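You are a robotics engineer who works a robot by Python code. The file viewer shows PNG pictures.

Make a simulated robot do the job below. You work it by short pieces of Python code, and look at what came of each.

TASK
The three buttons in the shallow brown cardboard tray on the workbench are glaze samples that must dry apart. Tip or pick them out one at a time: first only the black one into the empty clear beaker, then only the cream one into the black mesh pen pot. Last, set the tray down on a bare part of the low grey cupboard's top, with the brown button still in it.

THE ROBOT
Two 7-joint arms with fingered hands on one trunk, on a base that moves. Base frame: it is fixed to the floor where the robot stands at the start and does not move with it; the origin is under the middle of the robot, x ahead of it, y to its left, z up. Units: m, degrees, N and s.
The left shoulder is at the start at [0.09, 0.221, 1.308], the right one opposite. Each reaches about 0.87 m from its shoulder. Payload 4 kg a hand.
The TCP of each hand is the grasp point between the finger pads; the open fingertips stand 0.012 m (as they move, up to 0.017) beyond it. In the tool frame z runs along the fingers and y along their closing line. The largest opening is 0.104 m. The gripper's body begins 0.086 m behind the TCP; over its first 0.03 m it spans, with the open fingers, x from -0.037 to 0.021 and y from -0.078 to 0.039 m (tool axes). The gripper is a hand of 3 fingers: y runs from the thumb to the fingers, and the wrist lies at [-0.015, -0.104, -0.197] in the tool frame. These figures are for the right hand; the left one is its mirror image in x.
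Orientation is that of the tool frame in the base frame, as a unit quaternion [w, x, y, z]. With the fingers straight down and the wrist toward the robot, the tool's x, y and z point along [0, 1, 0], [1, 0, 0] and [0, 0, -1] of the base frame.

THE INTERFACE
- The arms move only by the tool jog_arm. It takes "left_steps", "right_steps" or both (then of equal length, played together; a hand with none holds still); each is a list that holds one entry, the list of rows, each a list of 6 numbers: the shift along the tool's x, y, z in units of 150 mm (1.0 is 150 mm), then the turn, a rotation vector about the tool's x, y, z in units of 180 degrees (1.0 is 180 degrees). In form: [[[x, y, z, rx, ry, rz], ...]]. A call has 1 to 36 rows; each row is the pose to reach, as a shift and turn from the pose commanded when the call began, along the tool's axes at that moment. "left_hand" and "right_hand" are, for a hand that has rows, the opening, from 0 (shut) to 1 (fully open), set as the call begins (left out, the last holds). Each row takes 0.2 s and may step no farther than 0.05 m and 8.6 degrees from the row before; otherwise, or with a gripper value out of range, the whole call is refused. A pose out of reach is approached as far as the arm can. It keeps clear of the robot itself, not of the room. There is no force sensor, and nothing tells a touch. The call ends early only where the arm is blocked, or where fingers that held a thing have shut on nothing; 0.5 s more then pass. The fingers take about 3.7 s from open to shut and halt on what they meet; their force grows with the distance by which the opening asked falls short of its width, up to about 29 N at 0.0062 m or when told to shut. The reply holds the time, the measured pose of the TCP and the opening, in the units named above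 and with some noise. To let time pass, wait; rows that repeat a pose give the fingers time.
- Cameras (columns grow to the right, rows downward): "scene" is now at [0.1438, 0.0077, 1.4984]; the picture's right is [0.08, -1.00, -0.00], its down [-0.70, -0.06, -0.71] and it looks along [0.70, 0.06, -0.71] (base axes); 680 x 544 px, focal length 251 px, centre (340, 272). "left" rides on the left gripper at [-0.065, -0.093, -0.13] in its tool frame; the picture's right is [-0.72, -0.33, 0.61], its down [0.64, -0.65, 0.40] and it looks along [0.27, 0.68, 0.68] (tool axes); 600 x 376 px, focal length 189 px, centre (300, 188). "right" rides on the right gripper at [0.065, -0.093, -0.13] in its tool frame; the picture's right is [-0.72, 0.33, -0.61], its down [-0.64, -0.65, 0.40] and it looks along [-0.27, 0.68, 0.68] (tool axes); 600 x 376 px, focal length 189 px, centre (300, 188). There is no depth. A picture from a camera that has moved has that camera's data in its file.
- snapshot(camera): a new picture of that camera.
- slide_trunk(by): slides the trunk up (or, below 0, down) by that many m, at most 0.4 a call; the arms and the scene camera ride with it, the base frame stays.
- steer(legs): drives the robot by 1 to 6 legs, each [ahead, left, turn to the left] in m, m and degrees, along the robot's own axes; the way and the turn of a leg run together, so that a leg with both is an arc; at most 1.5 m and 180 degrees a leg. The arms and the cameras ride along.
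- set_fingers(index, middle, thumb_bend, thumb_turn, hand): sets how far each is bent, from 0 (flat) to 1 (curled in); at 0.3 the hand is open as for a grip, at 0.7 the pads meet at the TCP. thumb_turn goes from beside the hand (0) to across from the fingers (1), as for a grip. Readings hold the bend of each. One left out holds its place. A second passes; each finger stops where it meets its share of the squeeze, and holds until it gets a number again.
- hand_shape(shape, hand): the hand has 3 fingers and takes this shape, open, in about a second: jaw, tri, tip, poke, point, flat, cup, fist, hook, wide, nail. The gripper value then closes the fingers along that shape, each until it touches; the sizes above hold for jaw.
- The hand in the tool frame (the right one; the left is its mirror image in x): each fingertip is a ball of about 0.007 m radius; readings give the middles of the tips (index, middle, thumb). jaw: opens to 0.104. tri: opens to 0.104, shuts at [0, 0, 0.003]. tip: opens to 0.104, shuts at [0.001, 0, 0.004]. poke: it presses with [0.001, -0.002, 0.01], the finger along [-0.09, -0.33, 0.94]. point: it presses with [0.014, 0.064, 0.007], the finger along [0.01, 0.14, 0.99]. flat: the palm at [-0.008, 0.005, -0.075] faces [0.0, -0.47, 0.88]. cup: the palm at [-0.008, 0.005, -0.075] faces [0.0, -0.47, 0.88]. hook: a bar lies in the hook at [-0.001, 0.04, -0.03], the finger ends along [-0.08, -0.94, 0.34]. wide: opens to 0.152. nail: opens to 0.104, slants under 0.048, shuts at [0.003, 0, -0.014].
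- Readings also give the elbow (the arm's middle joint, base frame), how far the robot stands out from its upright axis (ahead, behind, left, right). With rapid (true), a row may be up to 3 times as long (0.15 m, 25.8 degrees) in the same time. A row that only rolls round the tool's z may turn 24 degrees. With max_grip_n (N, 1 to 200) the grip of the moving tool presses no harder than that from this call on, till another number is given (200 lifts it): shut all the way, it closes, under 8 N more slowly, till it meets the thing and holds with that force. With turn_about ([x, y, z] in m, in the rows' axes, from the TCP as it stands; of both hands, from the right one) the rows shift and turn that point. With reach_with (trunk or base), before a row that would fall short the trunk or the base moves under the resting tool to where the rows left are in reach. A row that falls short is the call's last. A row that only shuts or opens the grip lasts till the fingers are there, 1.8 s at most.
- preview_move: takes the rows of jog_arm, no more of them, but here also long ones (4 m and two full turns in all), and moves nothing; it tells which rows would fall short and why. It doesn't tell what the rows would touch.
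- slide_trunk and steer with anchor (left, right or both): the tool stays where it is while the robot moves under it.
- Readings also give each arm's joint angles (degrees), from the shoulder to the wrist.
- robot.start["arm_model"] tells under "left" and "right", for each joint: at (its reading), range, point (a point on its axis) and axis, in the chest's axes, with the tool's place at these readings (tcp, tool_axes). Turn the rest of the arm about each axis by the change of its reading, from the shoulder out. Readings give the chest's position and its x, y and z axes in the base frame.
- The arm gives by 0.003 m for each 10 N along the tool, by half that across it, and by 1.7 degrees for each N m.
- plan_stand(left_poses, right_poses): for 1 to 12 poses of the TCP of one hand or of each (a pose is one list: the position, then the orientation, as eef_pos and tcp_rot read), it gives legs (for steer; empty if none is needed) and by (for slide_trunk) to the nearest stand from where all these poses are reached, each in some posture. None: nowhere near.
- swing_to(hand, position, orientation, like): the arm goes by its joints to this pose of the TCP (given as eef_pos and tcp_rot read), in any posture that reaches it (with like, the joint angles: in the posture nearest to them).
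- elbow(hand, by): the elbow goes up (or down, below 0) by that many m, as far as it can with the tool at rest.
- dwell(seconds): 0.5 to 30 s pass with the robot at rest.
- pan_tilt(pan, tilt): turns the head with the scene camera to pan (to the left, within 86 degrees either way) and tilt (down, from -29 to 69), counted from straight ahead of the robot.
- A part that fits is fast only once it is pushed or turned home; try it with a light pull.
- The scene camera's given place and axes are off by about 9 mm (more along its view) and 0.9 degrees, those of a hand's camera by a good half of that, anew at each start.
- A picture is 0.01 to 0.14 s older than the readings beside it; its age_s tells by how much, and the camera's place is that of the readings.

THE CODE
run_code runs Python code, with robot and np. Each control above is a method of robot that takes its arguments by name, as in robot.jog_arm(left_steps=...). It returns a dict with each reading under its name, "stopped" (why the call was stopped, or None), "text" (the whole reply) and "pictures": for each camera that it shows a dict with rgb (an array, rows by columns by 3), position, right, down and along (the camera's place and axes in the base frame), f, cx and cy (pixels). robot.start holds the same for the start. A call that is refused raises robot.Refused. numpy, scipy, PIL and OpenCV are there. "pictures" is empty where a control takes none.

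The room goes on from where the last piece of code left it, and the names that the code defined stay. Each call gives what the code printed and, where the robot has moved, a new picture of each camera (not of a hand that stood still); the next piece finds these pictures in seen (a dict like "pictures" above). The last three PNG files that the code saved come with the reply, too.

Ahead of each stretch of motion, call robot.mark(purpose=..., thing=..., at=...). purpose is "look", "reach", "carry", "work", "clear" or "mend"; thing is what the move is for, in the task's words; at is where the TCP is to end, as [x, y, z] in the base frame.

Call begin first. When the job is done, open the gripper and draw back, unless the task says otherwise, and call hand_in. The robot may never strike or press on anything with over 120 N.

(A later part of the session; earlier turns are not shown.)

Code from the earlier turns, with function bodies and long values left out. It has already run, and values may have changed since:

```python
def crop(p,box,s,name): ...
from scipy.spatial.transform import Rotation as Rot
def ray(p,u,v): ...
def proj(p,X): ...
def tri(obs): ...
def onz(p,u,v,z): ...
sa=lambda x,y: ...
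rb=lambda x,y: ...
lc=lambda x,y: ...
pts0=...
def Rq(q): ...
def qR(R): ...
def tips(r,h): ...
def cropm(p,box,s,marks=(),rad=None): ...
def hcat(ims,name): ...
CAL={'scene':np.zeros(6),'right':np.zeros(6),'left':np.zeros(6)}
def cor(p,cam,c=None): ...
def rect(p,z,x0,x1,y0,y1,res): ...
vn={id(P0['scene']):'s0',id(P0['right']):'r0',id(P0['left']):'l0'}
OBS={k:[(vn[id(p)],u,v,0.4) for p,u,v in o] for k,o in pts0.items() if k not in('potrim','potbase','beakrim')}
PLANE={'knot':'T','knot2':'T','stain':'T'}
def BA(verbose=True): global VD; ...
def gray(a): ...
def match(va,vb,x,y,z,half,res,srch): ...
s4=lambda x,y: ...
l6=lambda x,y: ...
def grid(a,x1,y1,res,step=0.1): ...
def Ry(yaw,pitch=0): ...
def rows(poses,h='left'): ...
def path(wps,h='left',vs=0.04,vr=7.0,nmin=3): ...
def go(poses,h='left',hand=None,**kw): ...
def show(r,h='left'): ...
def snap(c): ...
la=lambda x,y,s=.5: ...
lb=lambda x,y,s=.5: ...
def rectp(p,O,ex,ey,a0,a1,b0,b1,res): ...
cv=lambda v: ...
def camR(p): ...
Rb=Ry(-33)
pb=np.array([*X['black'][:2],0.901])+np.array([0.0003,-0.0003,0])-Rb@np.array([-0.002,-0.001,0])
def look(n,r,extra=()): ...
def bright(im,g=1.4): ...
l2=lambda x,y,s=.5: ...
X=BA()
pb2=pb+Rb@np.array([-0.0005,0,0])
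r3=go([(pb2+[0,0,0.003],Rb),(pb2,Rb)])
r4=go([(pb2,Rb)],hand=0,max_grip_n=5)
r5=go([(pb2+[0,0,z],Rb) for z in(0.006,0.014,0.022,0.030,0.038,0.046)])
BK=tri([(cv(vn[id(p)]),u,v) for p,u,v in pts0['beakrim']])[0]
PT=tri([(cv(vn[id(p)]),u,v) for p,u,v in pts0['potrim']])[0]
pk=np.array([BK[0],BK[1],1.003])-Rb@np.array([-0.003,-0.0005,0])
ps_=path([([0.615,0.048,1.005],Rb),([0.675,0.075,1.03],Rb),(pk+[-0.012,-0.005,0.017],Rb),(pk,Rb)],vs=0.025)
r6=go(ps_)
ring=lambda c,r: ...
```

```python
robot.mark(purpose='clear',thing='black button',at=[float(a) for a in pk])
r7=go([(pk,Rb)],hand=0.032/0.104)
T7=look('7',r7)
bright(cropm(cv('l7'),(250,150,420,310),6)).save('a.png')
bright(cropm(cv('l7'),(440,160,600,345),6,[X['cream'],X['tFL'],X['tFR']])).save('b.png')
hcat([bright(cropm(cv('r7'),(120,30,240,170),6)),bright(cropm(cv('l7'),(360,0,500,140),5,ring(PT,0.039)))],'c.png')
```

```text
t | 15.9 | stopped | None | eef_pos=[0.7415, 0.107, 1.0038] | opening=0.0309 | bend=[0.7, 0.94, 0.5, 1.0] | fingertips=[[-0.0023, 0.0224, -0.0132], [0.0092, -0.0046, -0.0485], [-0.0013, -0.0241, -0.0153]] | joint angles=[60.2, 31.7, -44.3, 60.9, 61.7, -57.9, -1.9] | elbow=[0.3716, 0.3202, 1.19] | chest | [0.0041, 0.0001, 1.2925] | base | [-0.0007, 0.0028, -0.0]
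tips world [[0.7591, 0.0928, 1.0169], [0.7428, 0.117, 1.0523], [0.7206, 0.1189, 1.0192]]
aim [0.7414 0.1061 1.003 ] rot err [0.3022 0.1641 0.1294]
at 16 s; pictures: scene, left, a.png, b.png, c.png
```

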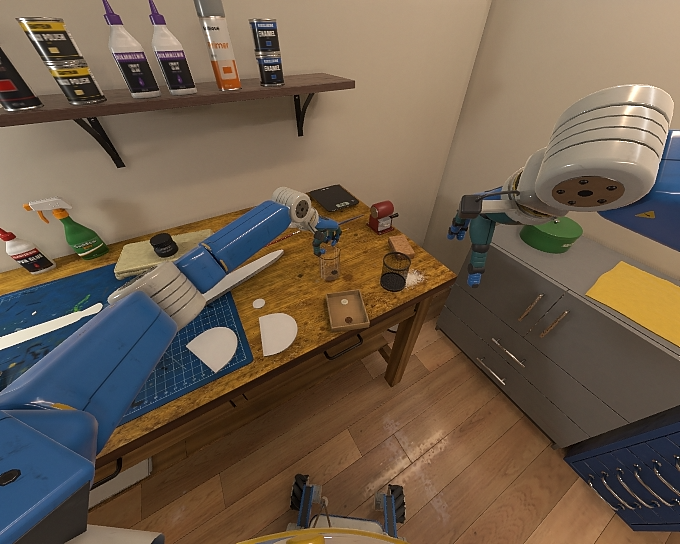

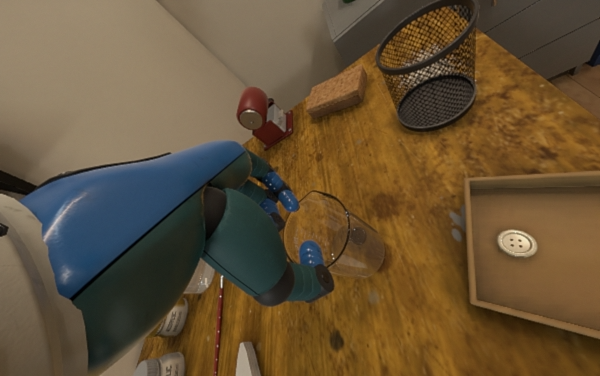

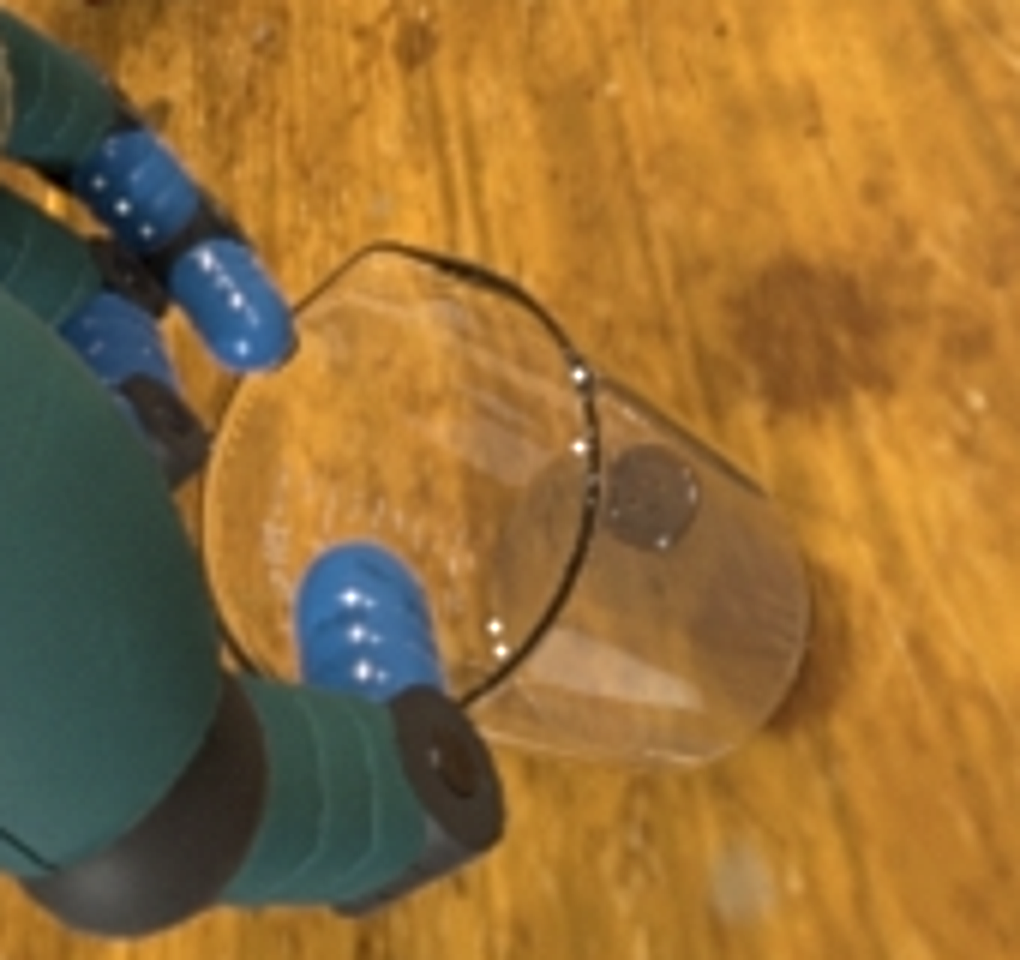

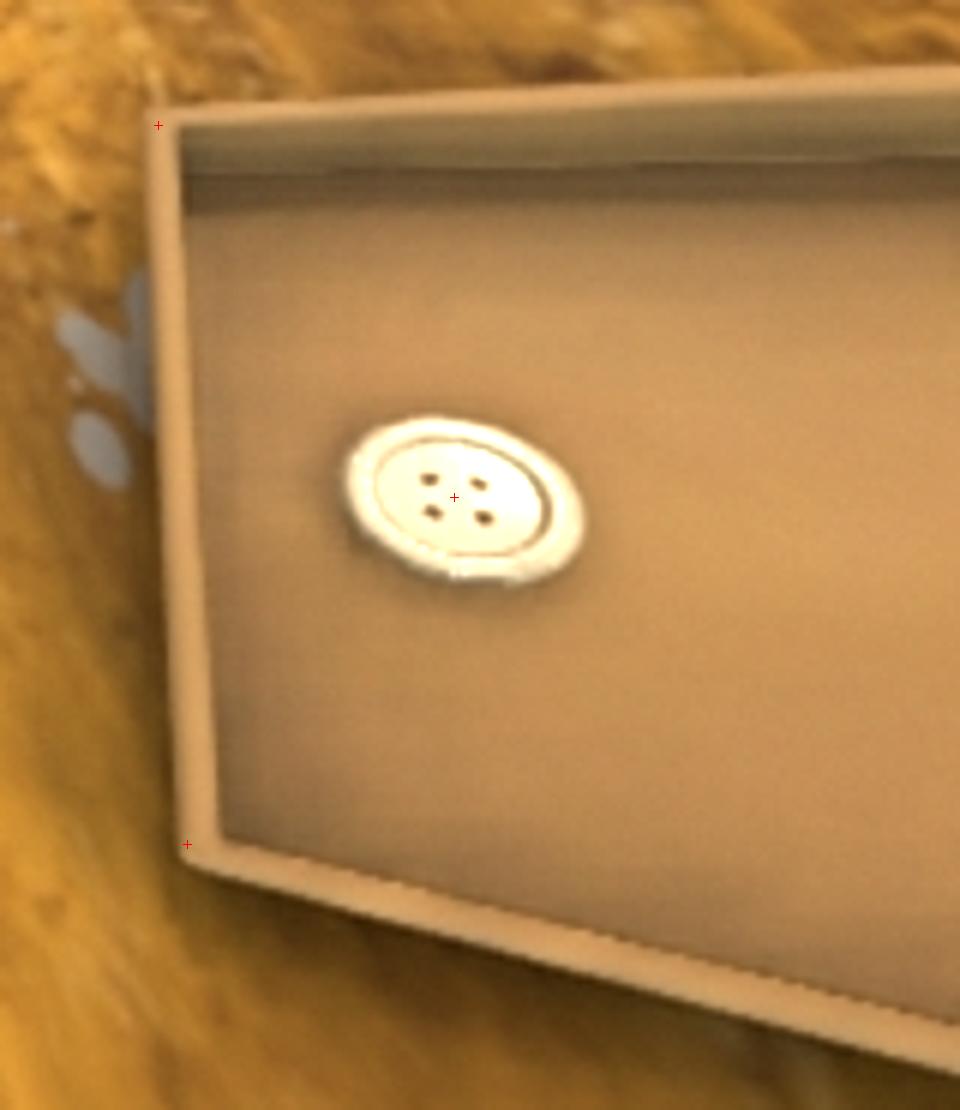

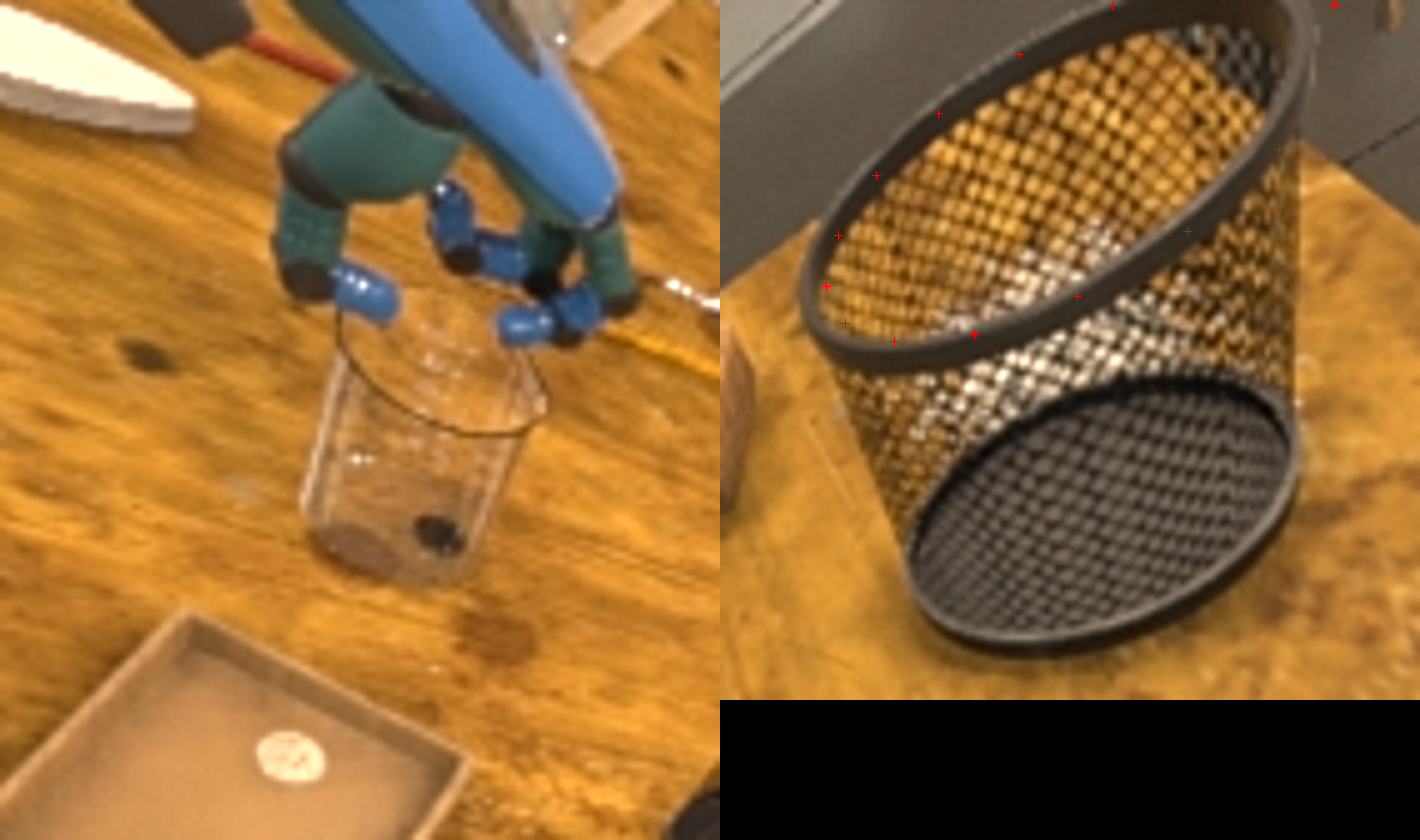

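```python
l7=lambda x,y,s=.5:('l7',440+x/6,160+y/6,s)
OBS['cream'].append(l7(460,499,.7));OBS['tFR'].append(l7(163,115,.7));OBS['tFL'].append(l7(200,848,.8))
for k in list(OBS):
    if PLANE.get(k)=='T' and k.startswith('_'):
        x,y,z=X[k];m=match('l0','l7',x,y,z,0.02,0.001,0.008)
        if m and m[0]>0.8:OBS[k].append(('l7',*m[2],.5));print(k,m[0],np.array(m[3])*1000)
X=BA(False);print(CAL)
C=np.mean([X[k] for k in('tFL','tFR','tNR','tNL')],0)
ea=(X['tFL']+X['tFR']-X['tNL']-X['tNR']);ea[2]=0;ea/=np.linalg.norm(ea);eb=np.array([ea[1],-ea[0],0])
print(C,np.degrees(np.arctan2(ea[1],ea[0])),X['knot'])
for k in('cream','black','brown','tFL','tFR','tNR','tNL'):print(k,X[k],((X[k]-C)@ea).round(4),((X[k]-C)@eb).round(4))
print('inner corners',[(((onz(cv('l7'),*l7(x,y)[1:3],0.921)-C)@ea).round(4),((onz(cv('l7'),*l7(x,y)[1:3],0.921)-C)@eb).round(4)) for x,y in((179,124),(222,836))])
def fingerpts(op):
    yt=-(op/2+0.0075);yi=op/2+0.0075;a=np.linspace(0,2*np.pi,40);T=[];I=[]
    for x in(-0.009,0.009):T+=[[x,yt-0.0222+0.0085*np.cos(t),-0.022+0.0085*np.sin(t)] for t in a]
    for x in(-0.008,0.006):I+=[[x,yi+0.016+0.006*np.cos(t),-0.017+0.006*np.sin(t)] for t in a]
    d=np.array([0,0.012,-0.019]);n=np.array([0,0.019,0.012]);n/=np.linalg.norm(n)
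    for s in np.linspace(0,1,25):I+=[np.array([-0.001,yi+0.016,-0.017])+s*d+0.007*(np.cos(t)*n+np.sin(t)*np.array([1,0,0])) for t in a]
    return np.array(T),np.array(I)
def creampose(th,ph,ox,oy):
    R=Ry(-75+th)@Rot.from_euler('y',ph,degrees=True).as_matrix()
    p=np.array([*X['cream'][:2],0.906])-R@np.array([-0.0025+ox,oy,-0.008]);return p,R
for th in(24,27,30,33):
  for ph in(0,6,10):
    p,R=creampose(th,ph,0.0008,-0.0008);T,I=fingerpts(0.025);T=p+T@R.T;I=p+I@R.T
    T=T[T[:,2]<0.9215];I=I[I[:,2]<0.9215]
    print(th,ph,'left %.1f far %.1f right %.1f'%(1000*(0.049+((T-C)@eb).min()),1000*(0.0585-((I-C)@ea).max()),1000*(0.049-((I-C)@eb).max())))
```

```text
_t0.86_-0.03 0.954785 [0.3239 0.3846]
_t0.8_0.0 0.9704594 [ 0.1045 -0.3721]
_t0.64_-0.06 0.9854862 [-1.2019 -1.1644]
_t0.92_-0.03 0.9592377 [ 1.312  -0.8876]
{'scene': array([-0.0052, -0.0024,  0.0065,  0.0104, -0.0091,  0.0003]), 'right': array([-0.0028,  0.0051,  0.0057, -0.    , -0.0088, -0.0073]), 'left': array([-0.0044, -0.0032,  0.008 , -0.0027,  0.0053,  0.0036])}
[0.5901 0.0378 0.921 ] 14.909801523229406 [0.726  0.2031 0.9001]
cream [0.6217 0.0467 0.9083] 0.0328 -0.0005
black [0.5905 0.0381 0.9063] 0.0005 -0.0002
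brown [0.5586 0.0297 0.9063] -0.0325 -0.0003
tFL [0.6355 0.1021 0.9197] 0.0605 -0.0505
tFR [0.6608 0.0044 0.9209] 0.0598 0.0505
tNR [ 0.5451 -0.0268  0.9216] -0.0601 0.0508
tNL [0.5188 0.0714 0.9218] -0.0602 -0.0508
inner corners [(np.float64(0.0581), np.float64(0.0495)), (np.float64(0.0583), np.float64(-0.0485))]
24 0 left -1.4 far 1.1 right 4.6
24 6 left -0.8 far 2.0 right 3.8
24 10 left -0.4 far 2.5 right 3.0
27 0 left -0.8 far -0.8 right 5.6
27 6 left -0.1 far 0.1 right 4.8
27 10 left 0.4 far 0.7 right 3.9
30 0 left -0.0 far -2.7 right 6.7
30 6 left 0.7 far -1.7 right 5.8
30 10 left 1.2 far -1.1 right 4.8
33 0 left 0.9 far -4.5 right 7.9
33 6 left 1.7 far -3.4 right 6.9
33 10 left 2.2 far -2.9 right 5.8
at 16 s; pictures: none, as the robot has not moved
```

```python
pc,Rc_=creampose(27,8,0.0008,-0.0008)
print(pc,Rc_[:,2])
robot.mark(purpose='reach',thing='cream button',at=[float(a) for a in pc])
pre=pc-0.006*ea+0.0022*eb+[0,0,0.011]
r8=go(path([(pk+[-0.05,-0.025,0.014],Rb),([0.635,0.055,0.995],Ry(-43)),(pre+[0,0,0.03],Rc_),(pre,Rc_)],vs=0.025),hand=0.024/0.104)
T8=look('8',r8)
bright(cropm(cv('l8'),(230,130,420,340),5,list(T8[[0,2]])+[X['cream'],X['brown']])).save('a.png')
hcat([bright(cropm(cv('r8'),(100,90,220,215),6,list(T8[[0,2]]))),bright(cropm(cv('s8'),(310,260,380,340),9,list(T8[[0,2]])))],'b.png')
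```

```text
[0.6243 0.048  0.8983] [ 0.1034  0.0931 -0.9903]
t | 19.0 | stopped | None | eef_pos=[0.6191, 0.0453, 0.9105] | opening=0.0246 | bend=[0.71, 0.93, 0.5, 1.0] | fingertips=[[-0.0024, 0.0197, -0.0138], [0.0091, -0.004, -0.0471], [-0.0025, -0.0207, -0.0139]] | joint angles=[46.3, 34.8, -54.1, 88.0, 45.3, -53.6, 6.1] | elbow=[0.3209, 0.3508, 1.1269] | chest | [0.0043, -0.0017, 1.2921] | base | [-0.0007, 0.0028, -0.0]
tips world [[0.6292, 0.0278, 0.9238], [0.6182, 0.0497, 0.9584], [0.6019, 0.0576, 0.924]]
aim [0.6191 0.0443 0.9093] rot err [ 0.2346 -0.0285  0.3333]
at 19 s; pictures: scene, left, a.png, b.png
```

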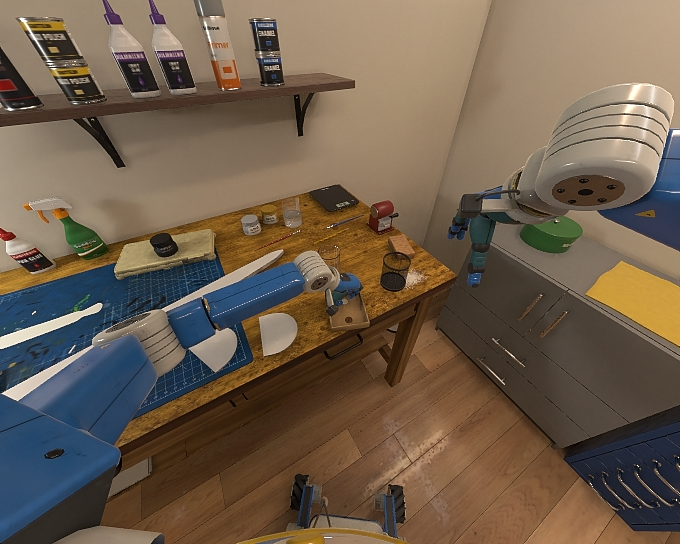

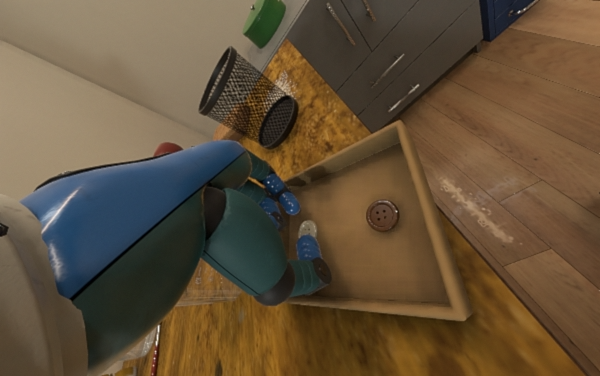

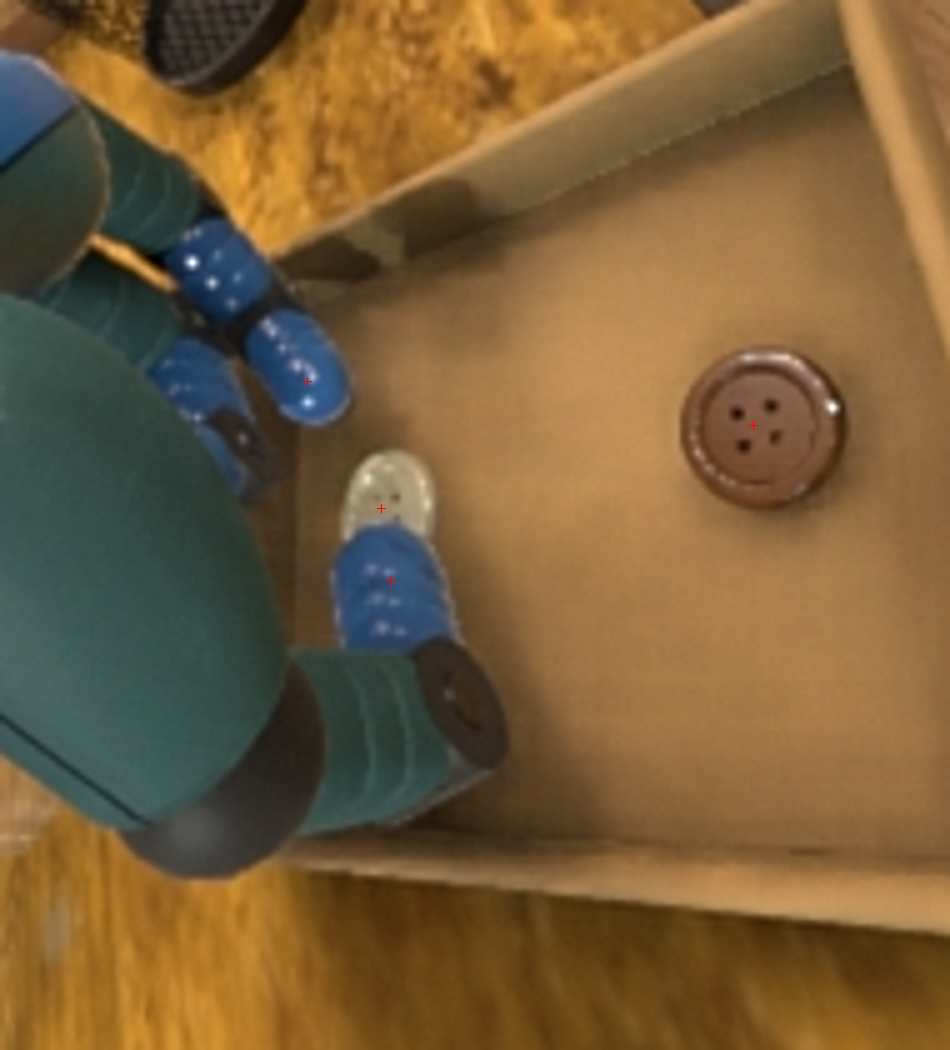

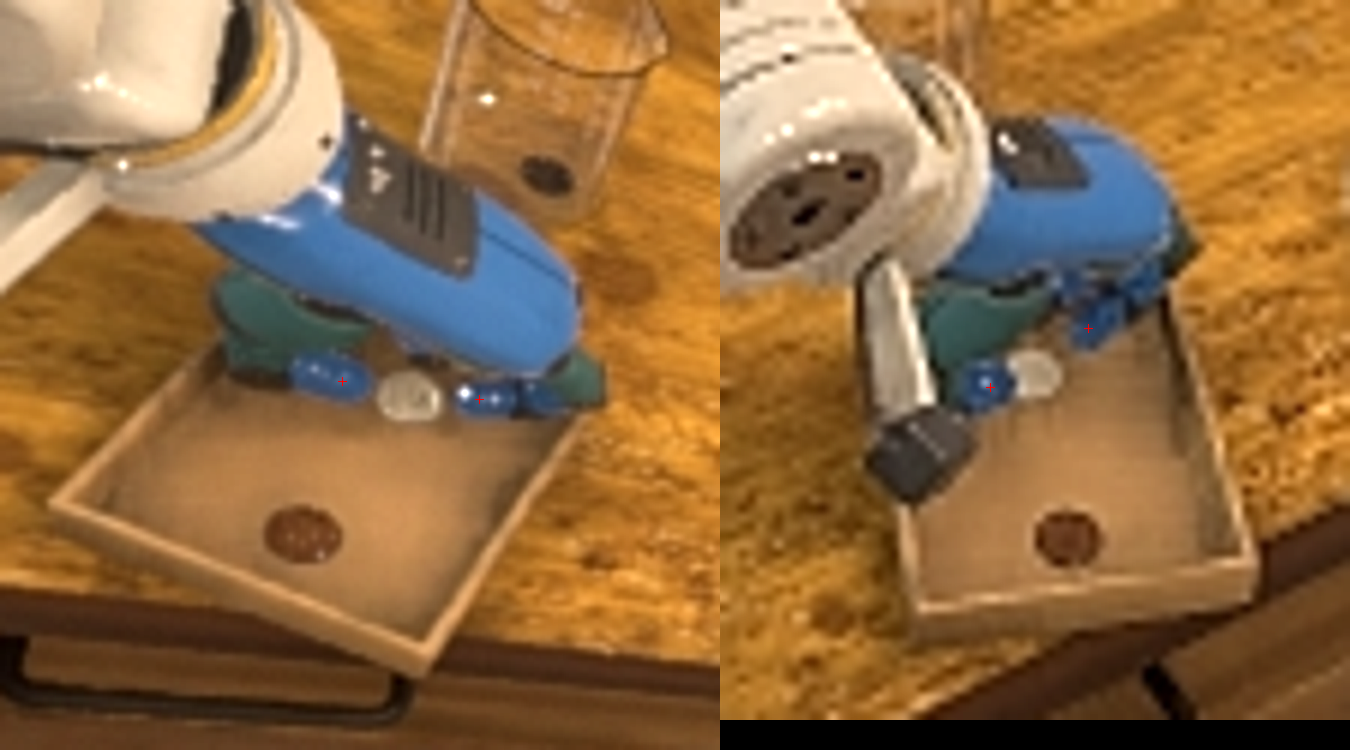

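```python
q=onz(cv('l8'),230+388/5,130+509/5,0.9063);print('cream seen',q,X['cream'],'brown seen',onz(cv('l8'),230+762/5,130+427/5,0.9063),X['brown'])
b=-0.006*ea+0.0024*eb
pcf=pc+[0,-0.0003,-0.0018]
r9=go([(pc+b+[0,0,0.0075],Rc_),(pc+b+[0,0,0.004],Rc_),(pc+0.85*b+[0,0,0.0015],Rc_),(pc+0.5*b+[0,0,0.001],Rc_),(pc+0.15*b+[0,0,0.001],Rc_),(pc+[0,-0.0003,0.0005],Rc_),(pcf,Rc_)])
T9=look('9',r9)
p9=np.array(r9['left_eef_pos']);R9=Rq(r9['left_tcp_rot']);print('cream in tool',R9.T@(np.array([*X['cream'][:2],0.9063])-p9))
hcat([bright(cropm(cv('l9'),(250,160,380,320),5)),bright(cropm(cv('l3'),(250,160,380,320),5))],'a.png')
hcat([bright(cropm(cv('r9'),(100,90,220,215),6,list(T9[[0,2]]))),bright(cropm(cv('s9'),(310,260,380,340),9,list(T9[[0,2]])))],'b.png')
```

```text
cream seen [0.622  0.0465 0.9063] [0.6217 0.0467 0.9083] brown seen [0.5574 0.0298 0.9063] [0.5586 0.0297 0.9063]
t | 20.7 | stopped | None | eef_pos=[0.6249, 0.0487, 0.8983] | opening=0.0246 | bend=[0.71, 0.93, 0.5, 1.0] | fingertips=[[-0.0024, 0.0197, -0.0138], [0.0091, -0.004, -0.0471], [-0.0025, -0.0207, -0.0139]] | joint angles=[45.9, 34.1, -54.4, 85.5, 45.6, -51.7, 4.6] | elbow=[0.3225, 0.352, 1.123] | chest | [0.004, -0.0017, 1.2922] | base | [-0.0007, 0.0028, -0.0]
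tips world [[0.635, 0.0312, 0.9116], [0.624, 0.0532, 0.9462], [0.6077, 0.061, 0.9117]]
aim [0.6243 0.0477 0.8965] rot err [ 0.1279 -0.0695  0.3259]
cream in tool [-0.0026 -0.0007 -0.0084]
at 21 s; pictures: scene, left, a.png, b.png
```

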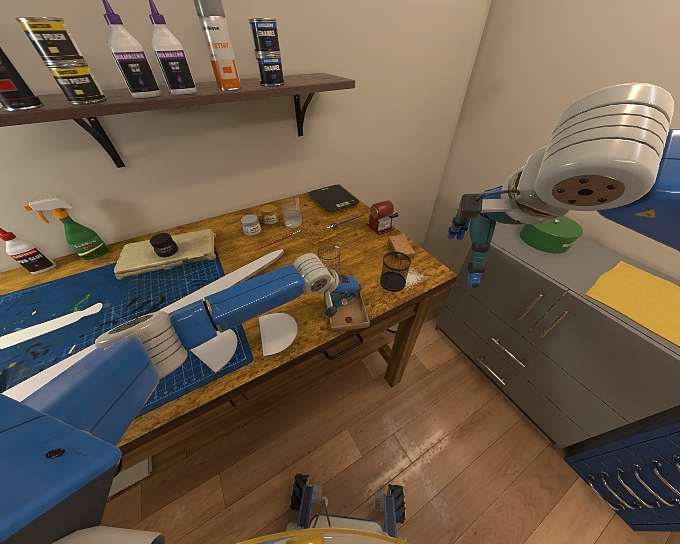

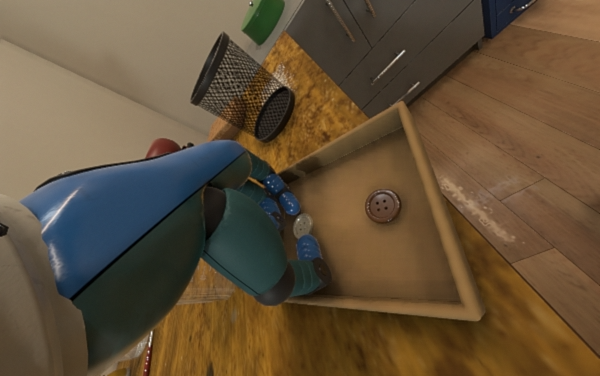

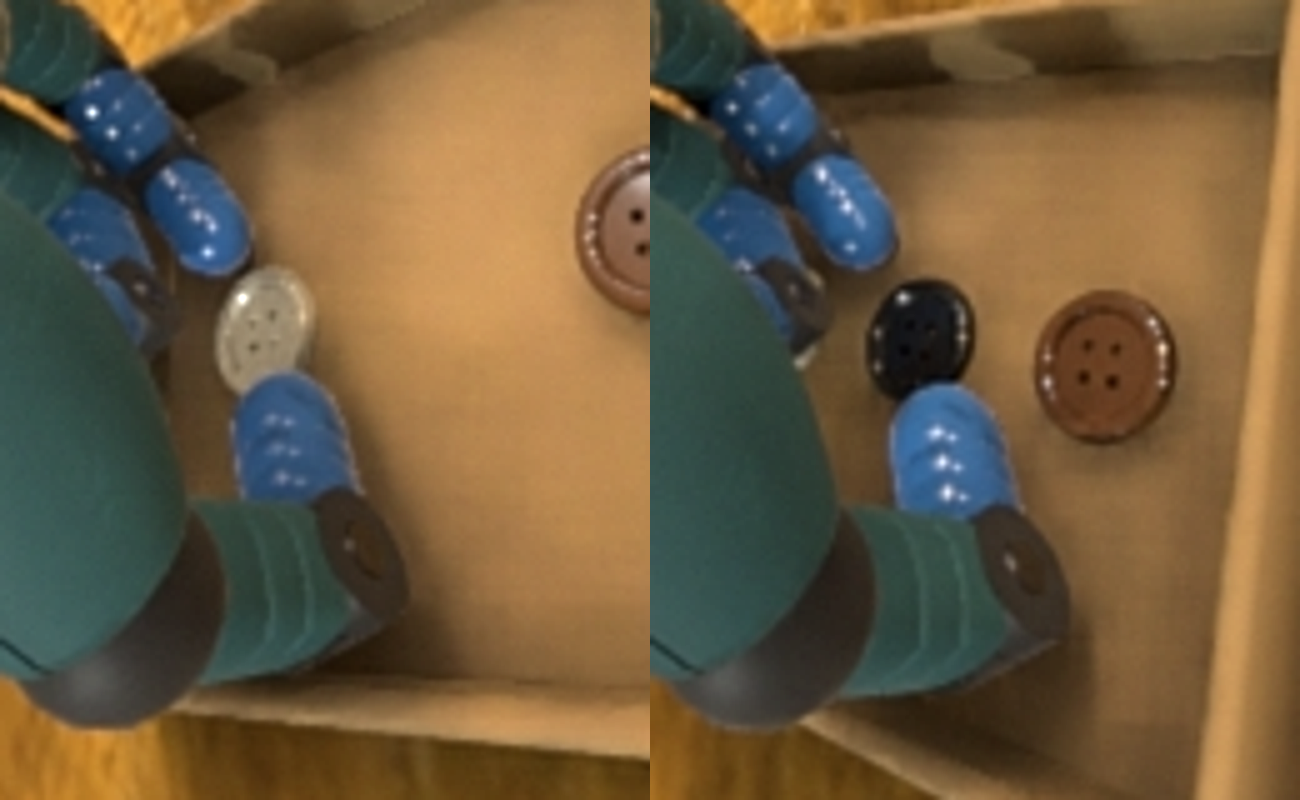

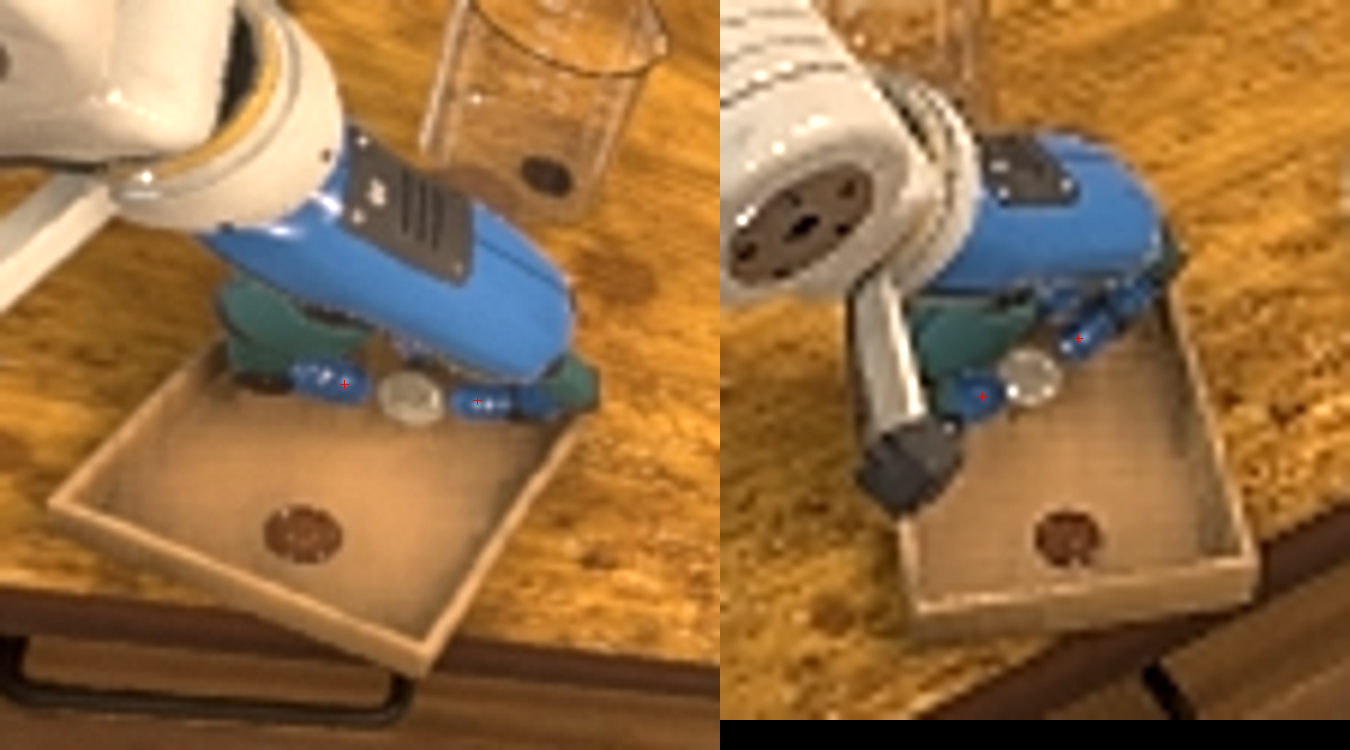

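```python
r10=go([(pcf,Rc_)],hand=0,max_grip_n=5)
if 0.012<r10['left_opening']<0.022:
    robot.mark(purpose='carry',thing='cream button',at=[0.718,-0.099,1.004])
    r11=go([(pcf+[0,0,z]+0.0015*eb*min(1,z/0.013),Rc_) for z in(0.005,0.013,0.021,0.029,0.037)])
T11=look('11',r11)
bright(cropm(cv('l11'),(230,130,420,320),5)).save('a.png')
hcat([bright(cropm(cv('r11'),(100,70,220,210),6)),bright(cropm(cv('s11'),(305,235,380,345),8))],'b.png')
```

```text
t | 21.9 | stopped | None | eef_pos=[0.6245, 0.0487, 0.8981] | opening=0.0179 | bend=[0.73, 0.96, 0.5, 1.0] | fingertips=[[-0.0032, 0.0159, -0.0144], [0.009, -0.0037, -0.0519], [-0.0023, -0.0176, -0.0152]] | joint angles=[45.9, 34.1, -54.4, 85.5, 45.7, -51.6, 4.5] | elbow=[0.3225, 0.352, 1.123] | chest | [0.0026, -0.0006, 1.2923] | base | [-0.0007, 0.0028, -0.0]
tips world [[0.6314, 0.0334, 0.9119], [0.6232, 0.0525, 0.9508], [0.6094, 0.0587, 0.9128]]
aim [0.6243 0.0477 0.8965] rot err [ 0.1279 -0.0695  0.3259]
t | 23.3 | stopped | None | eef_pos=[0.6245, 0.0454, 0.933] | opening=0.0172 | bend=[0.73, 0.99, 0.5, 1.0] | fingertips=[[-0.0032, 0.0159, -0.0144], [0.009, -0.0045, -0.0564], [-0.0023, -0.0176, -0.0152]] | joint angles=[47.9, 35.6, -52.9, 89.2, 47.2, -55.9, 5.9] | elbow=[0.3289, 0.3568, 1.1354] | chest | [0.0035, -0.0012, 1.2928] | base | [-0.0007, 0.0028, -0.0]
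tips world [[0.6314, 0.0301, 0.9468], [0.6222, 0.0492, 0.9901], [0.6094, 0.0554, 0.9478]]
aim [0.6247 0.0462 0.9335] rot err [ 0.2346 -0.0285  0.3333]
at 23 s; pictures: scene, left, a.png, b.png
```

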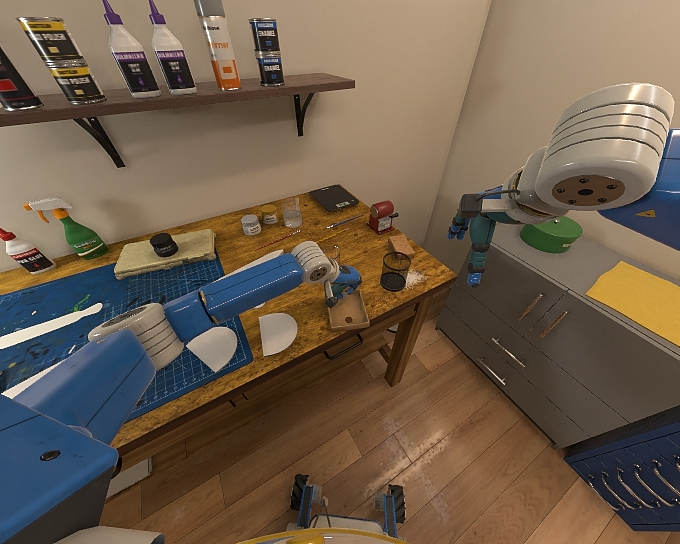

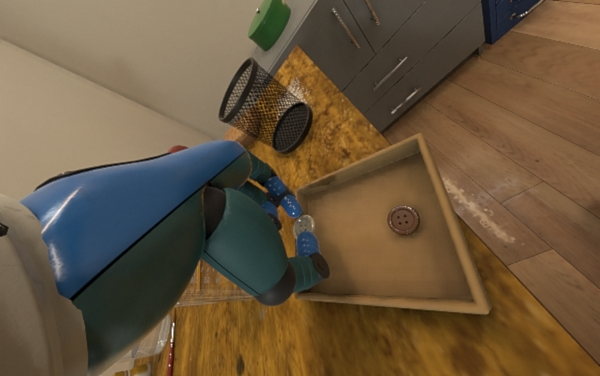

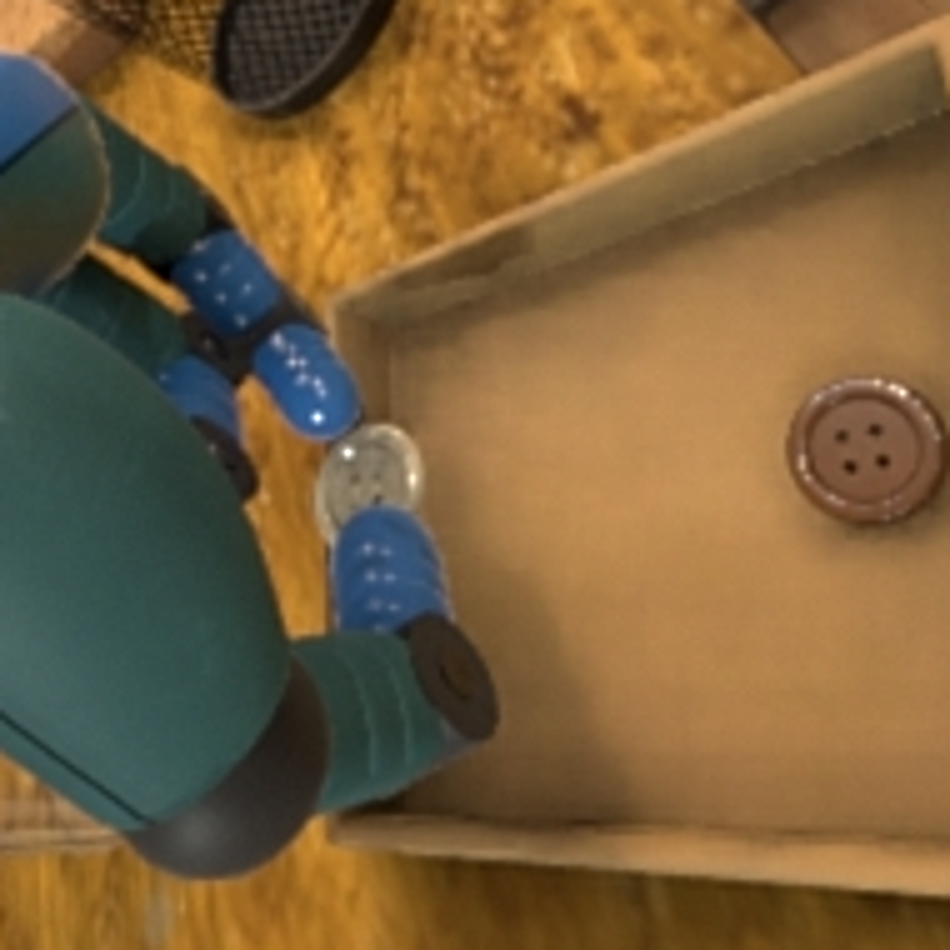

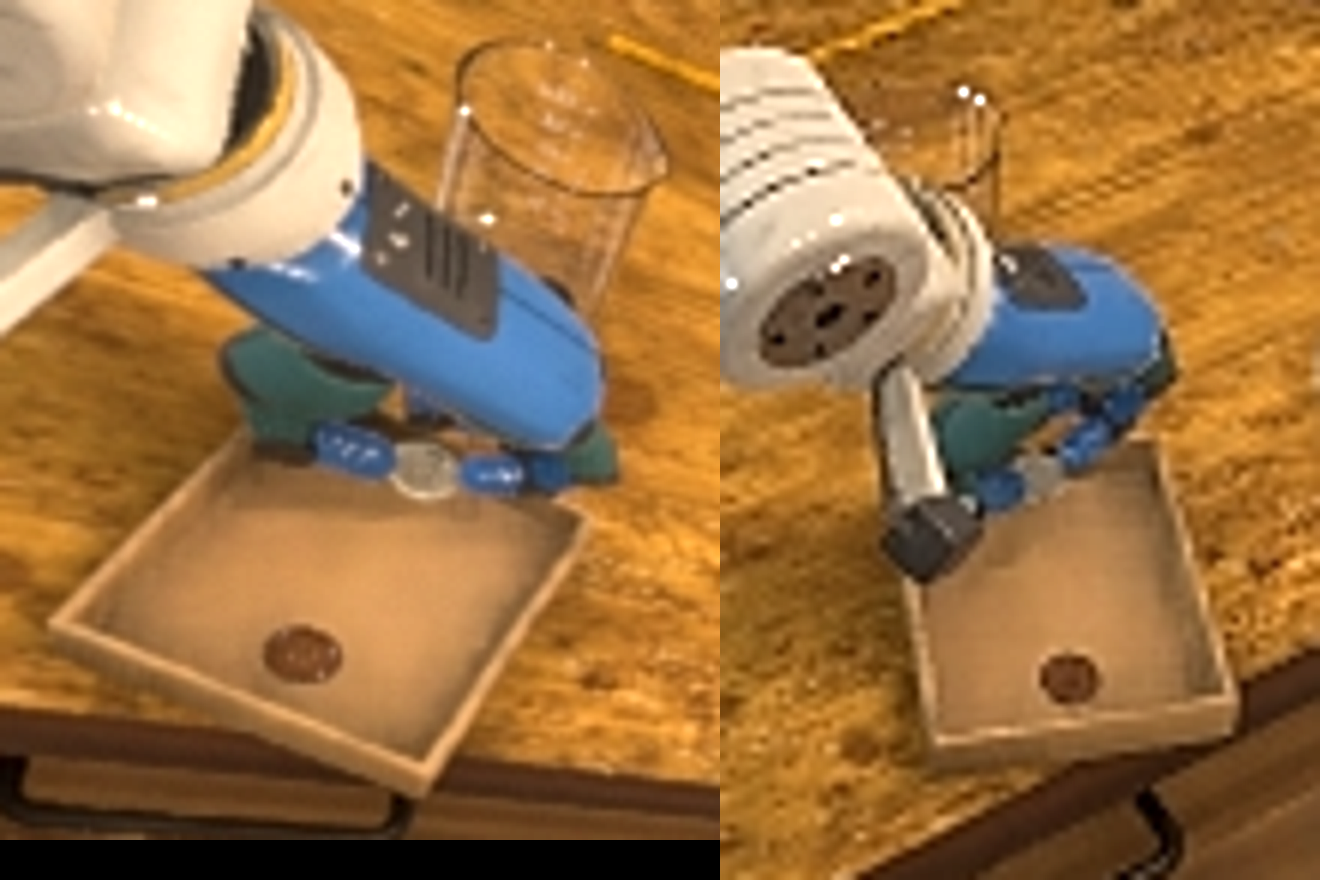

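```python
pp=np.array([0.7165,-0.1012,1.013])-Rc_@np.array([-0.003,-0.0005,-0.008])
ps_=path([([0.638,0.024,1.003],Rc_),([0.672,-0.03,1.031],Rc_),(pp+[-0.007,0.011,0.016],Rc_),(pp,Rc_)],vs=0.025)
t_=robot.preview_move(left_steps=[rows(ps_)])['text'];print(t_,len(ps_))
if t_.startswith('every'):
    r12=go(ps_)
    T12=look('12',r12)
    bright(cropm(cv('l12'),(220,130,420,330),5,ring(np.array([0.7165,-0.1012,1.0]),0.039))).save('a.png')
    hcat([bright(cropm(cv('r12'),(190,80,310,220),6,[PT])),bright(cropm(cv('s12'),(355,200,430,310),8,[PT]))],'b.png')
```

```text
every row is in reach
left fingertips at the last pose, as now bent (base frame): [[0.727, -0.114, 1.018], [0.718, -0.095, 1.063], [0.706, -0.088, 1.019]] 15
t | 27.0 | stopped | None | eef_pos=[0.7201, -0.0978, 1.0054] | opening=0.0164 | bend=[0.73, 0.99, 0.5, 1.0] | fingertips=[[-0.0031, 0.0155, -0.014], [0.0094, -0.0032, -0.0576], [-0.0023, -0.0176, -0.0152]] | joint angles=[71.5, 9.2, -51.9, 47.3, 54.0, -54.6, -3.5] | elbow=[0.3923, 0.1797, 1.2091] | chest | [0.0035, -0.0017, 1.2939] | base | [-0.0007, 0.0028, -0.0]
tips world [[0.7268, -0.1127, 1.0188], [0.7189, -0.0948, 1.0638], [0.705, -0.0878, 1.0202]]
aim [ 0.7199 -0.0988  1.0055] rot err [ 0.2346 -0.0285  0.3333]
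at 27 s; pictures: scene, left, a.png, b.png
```

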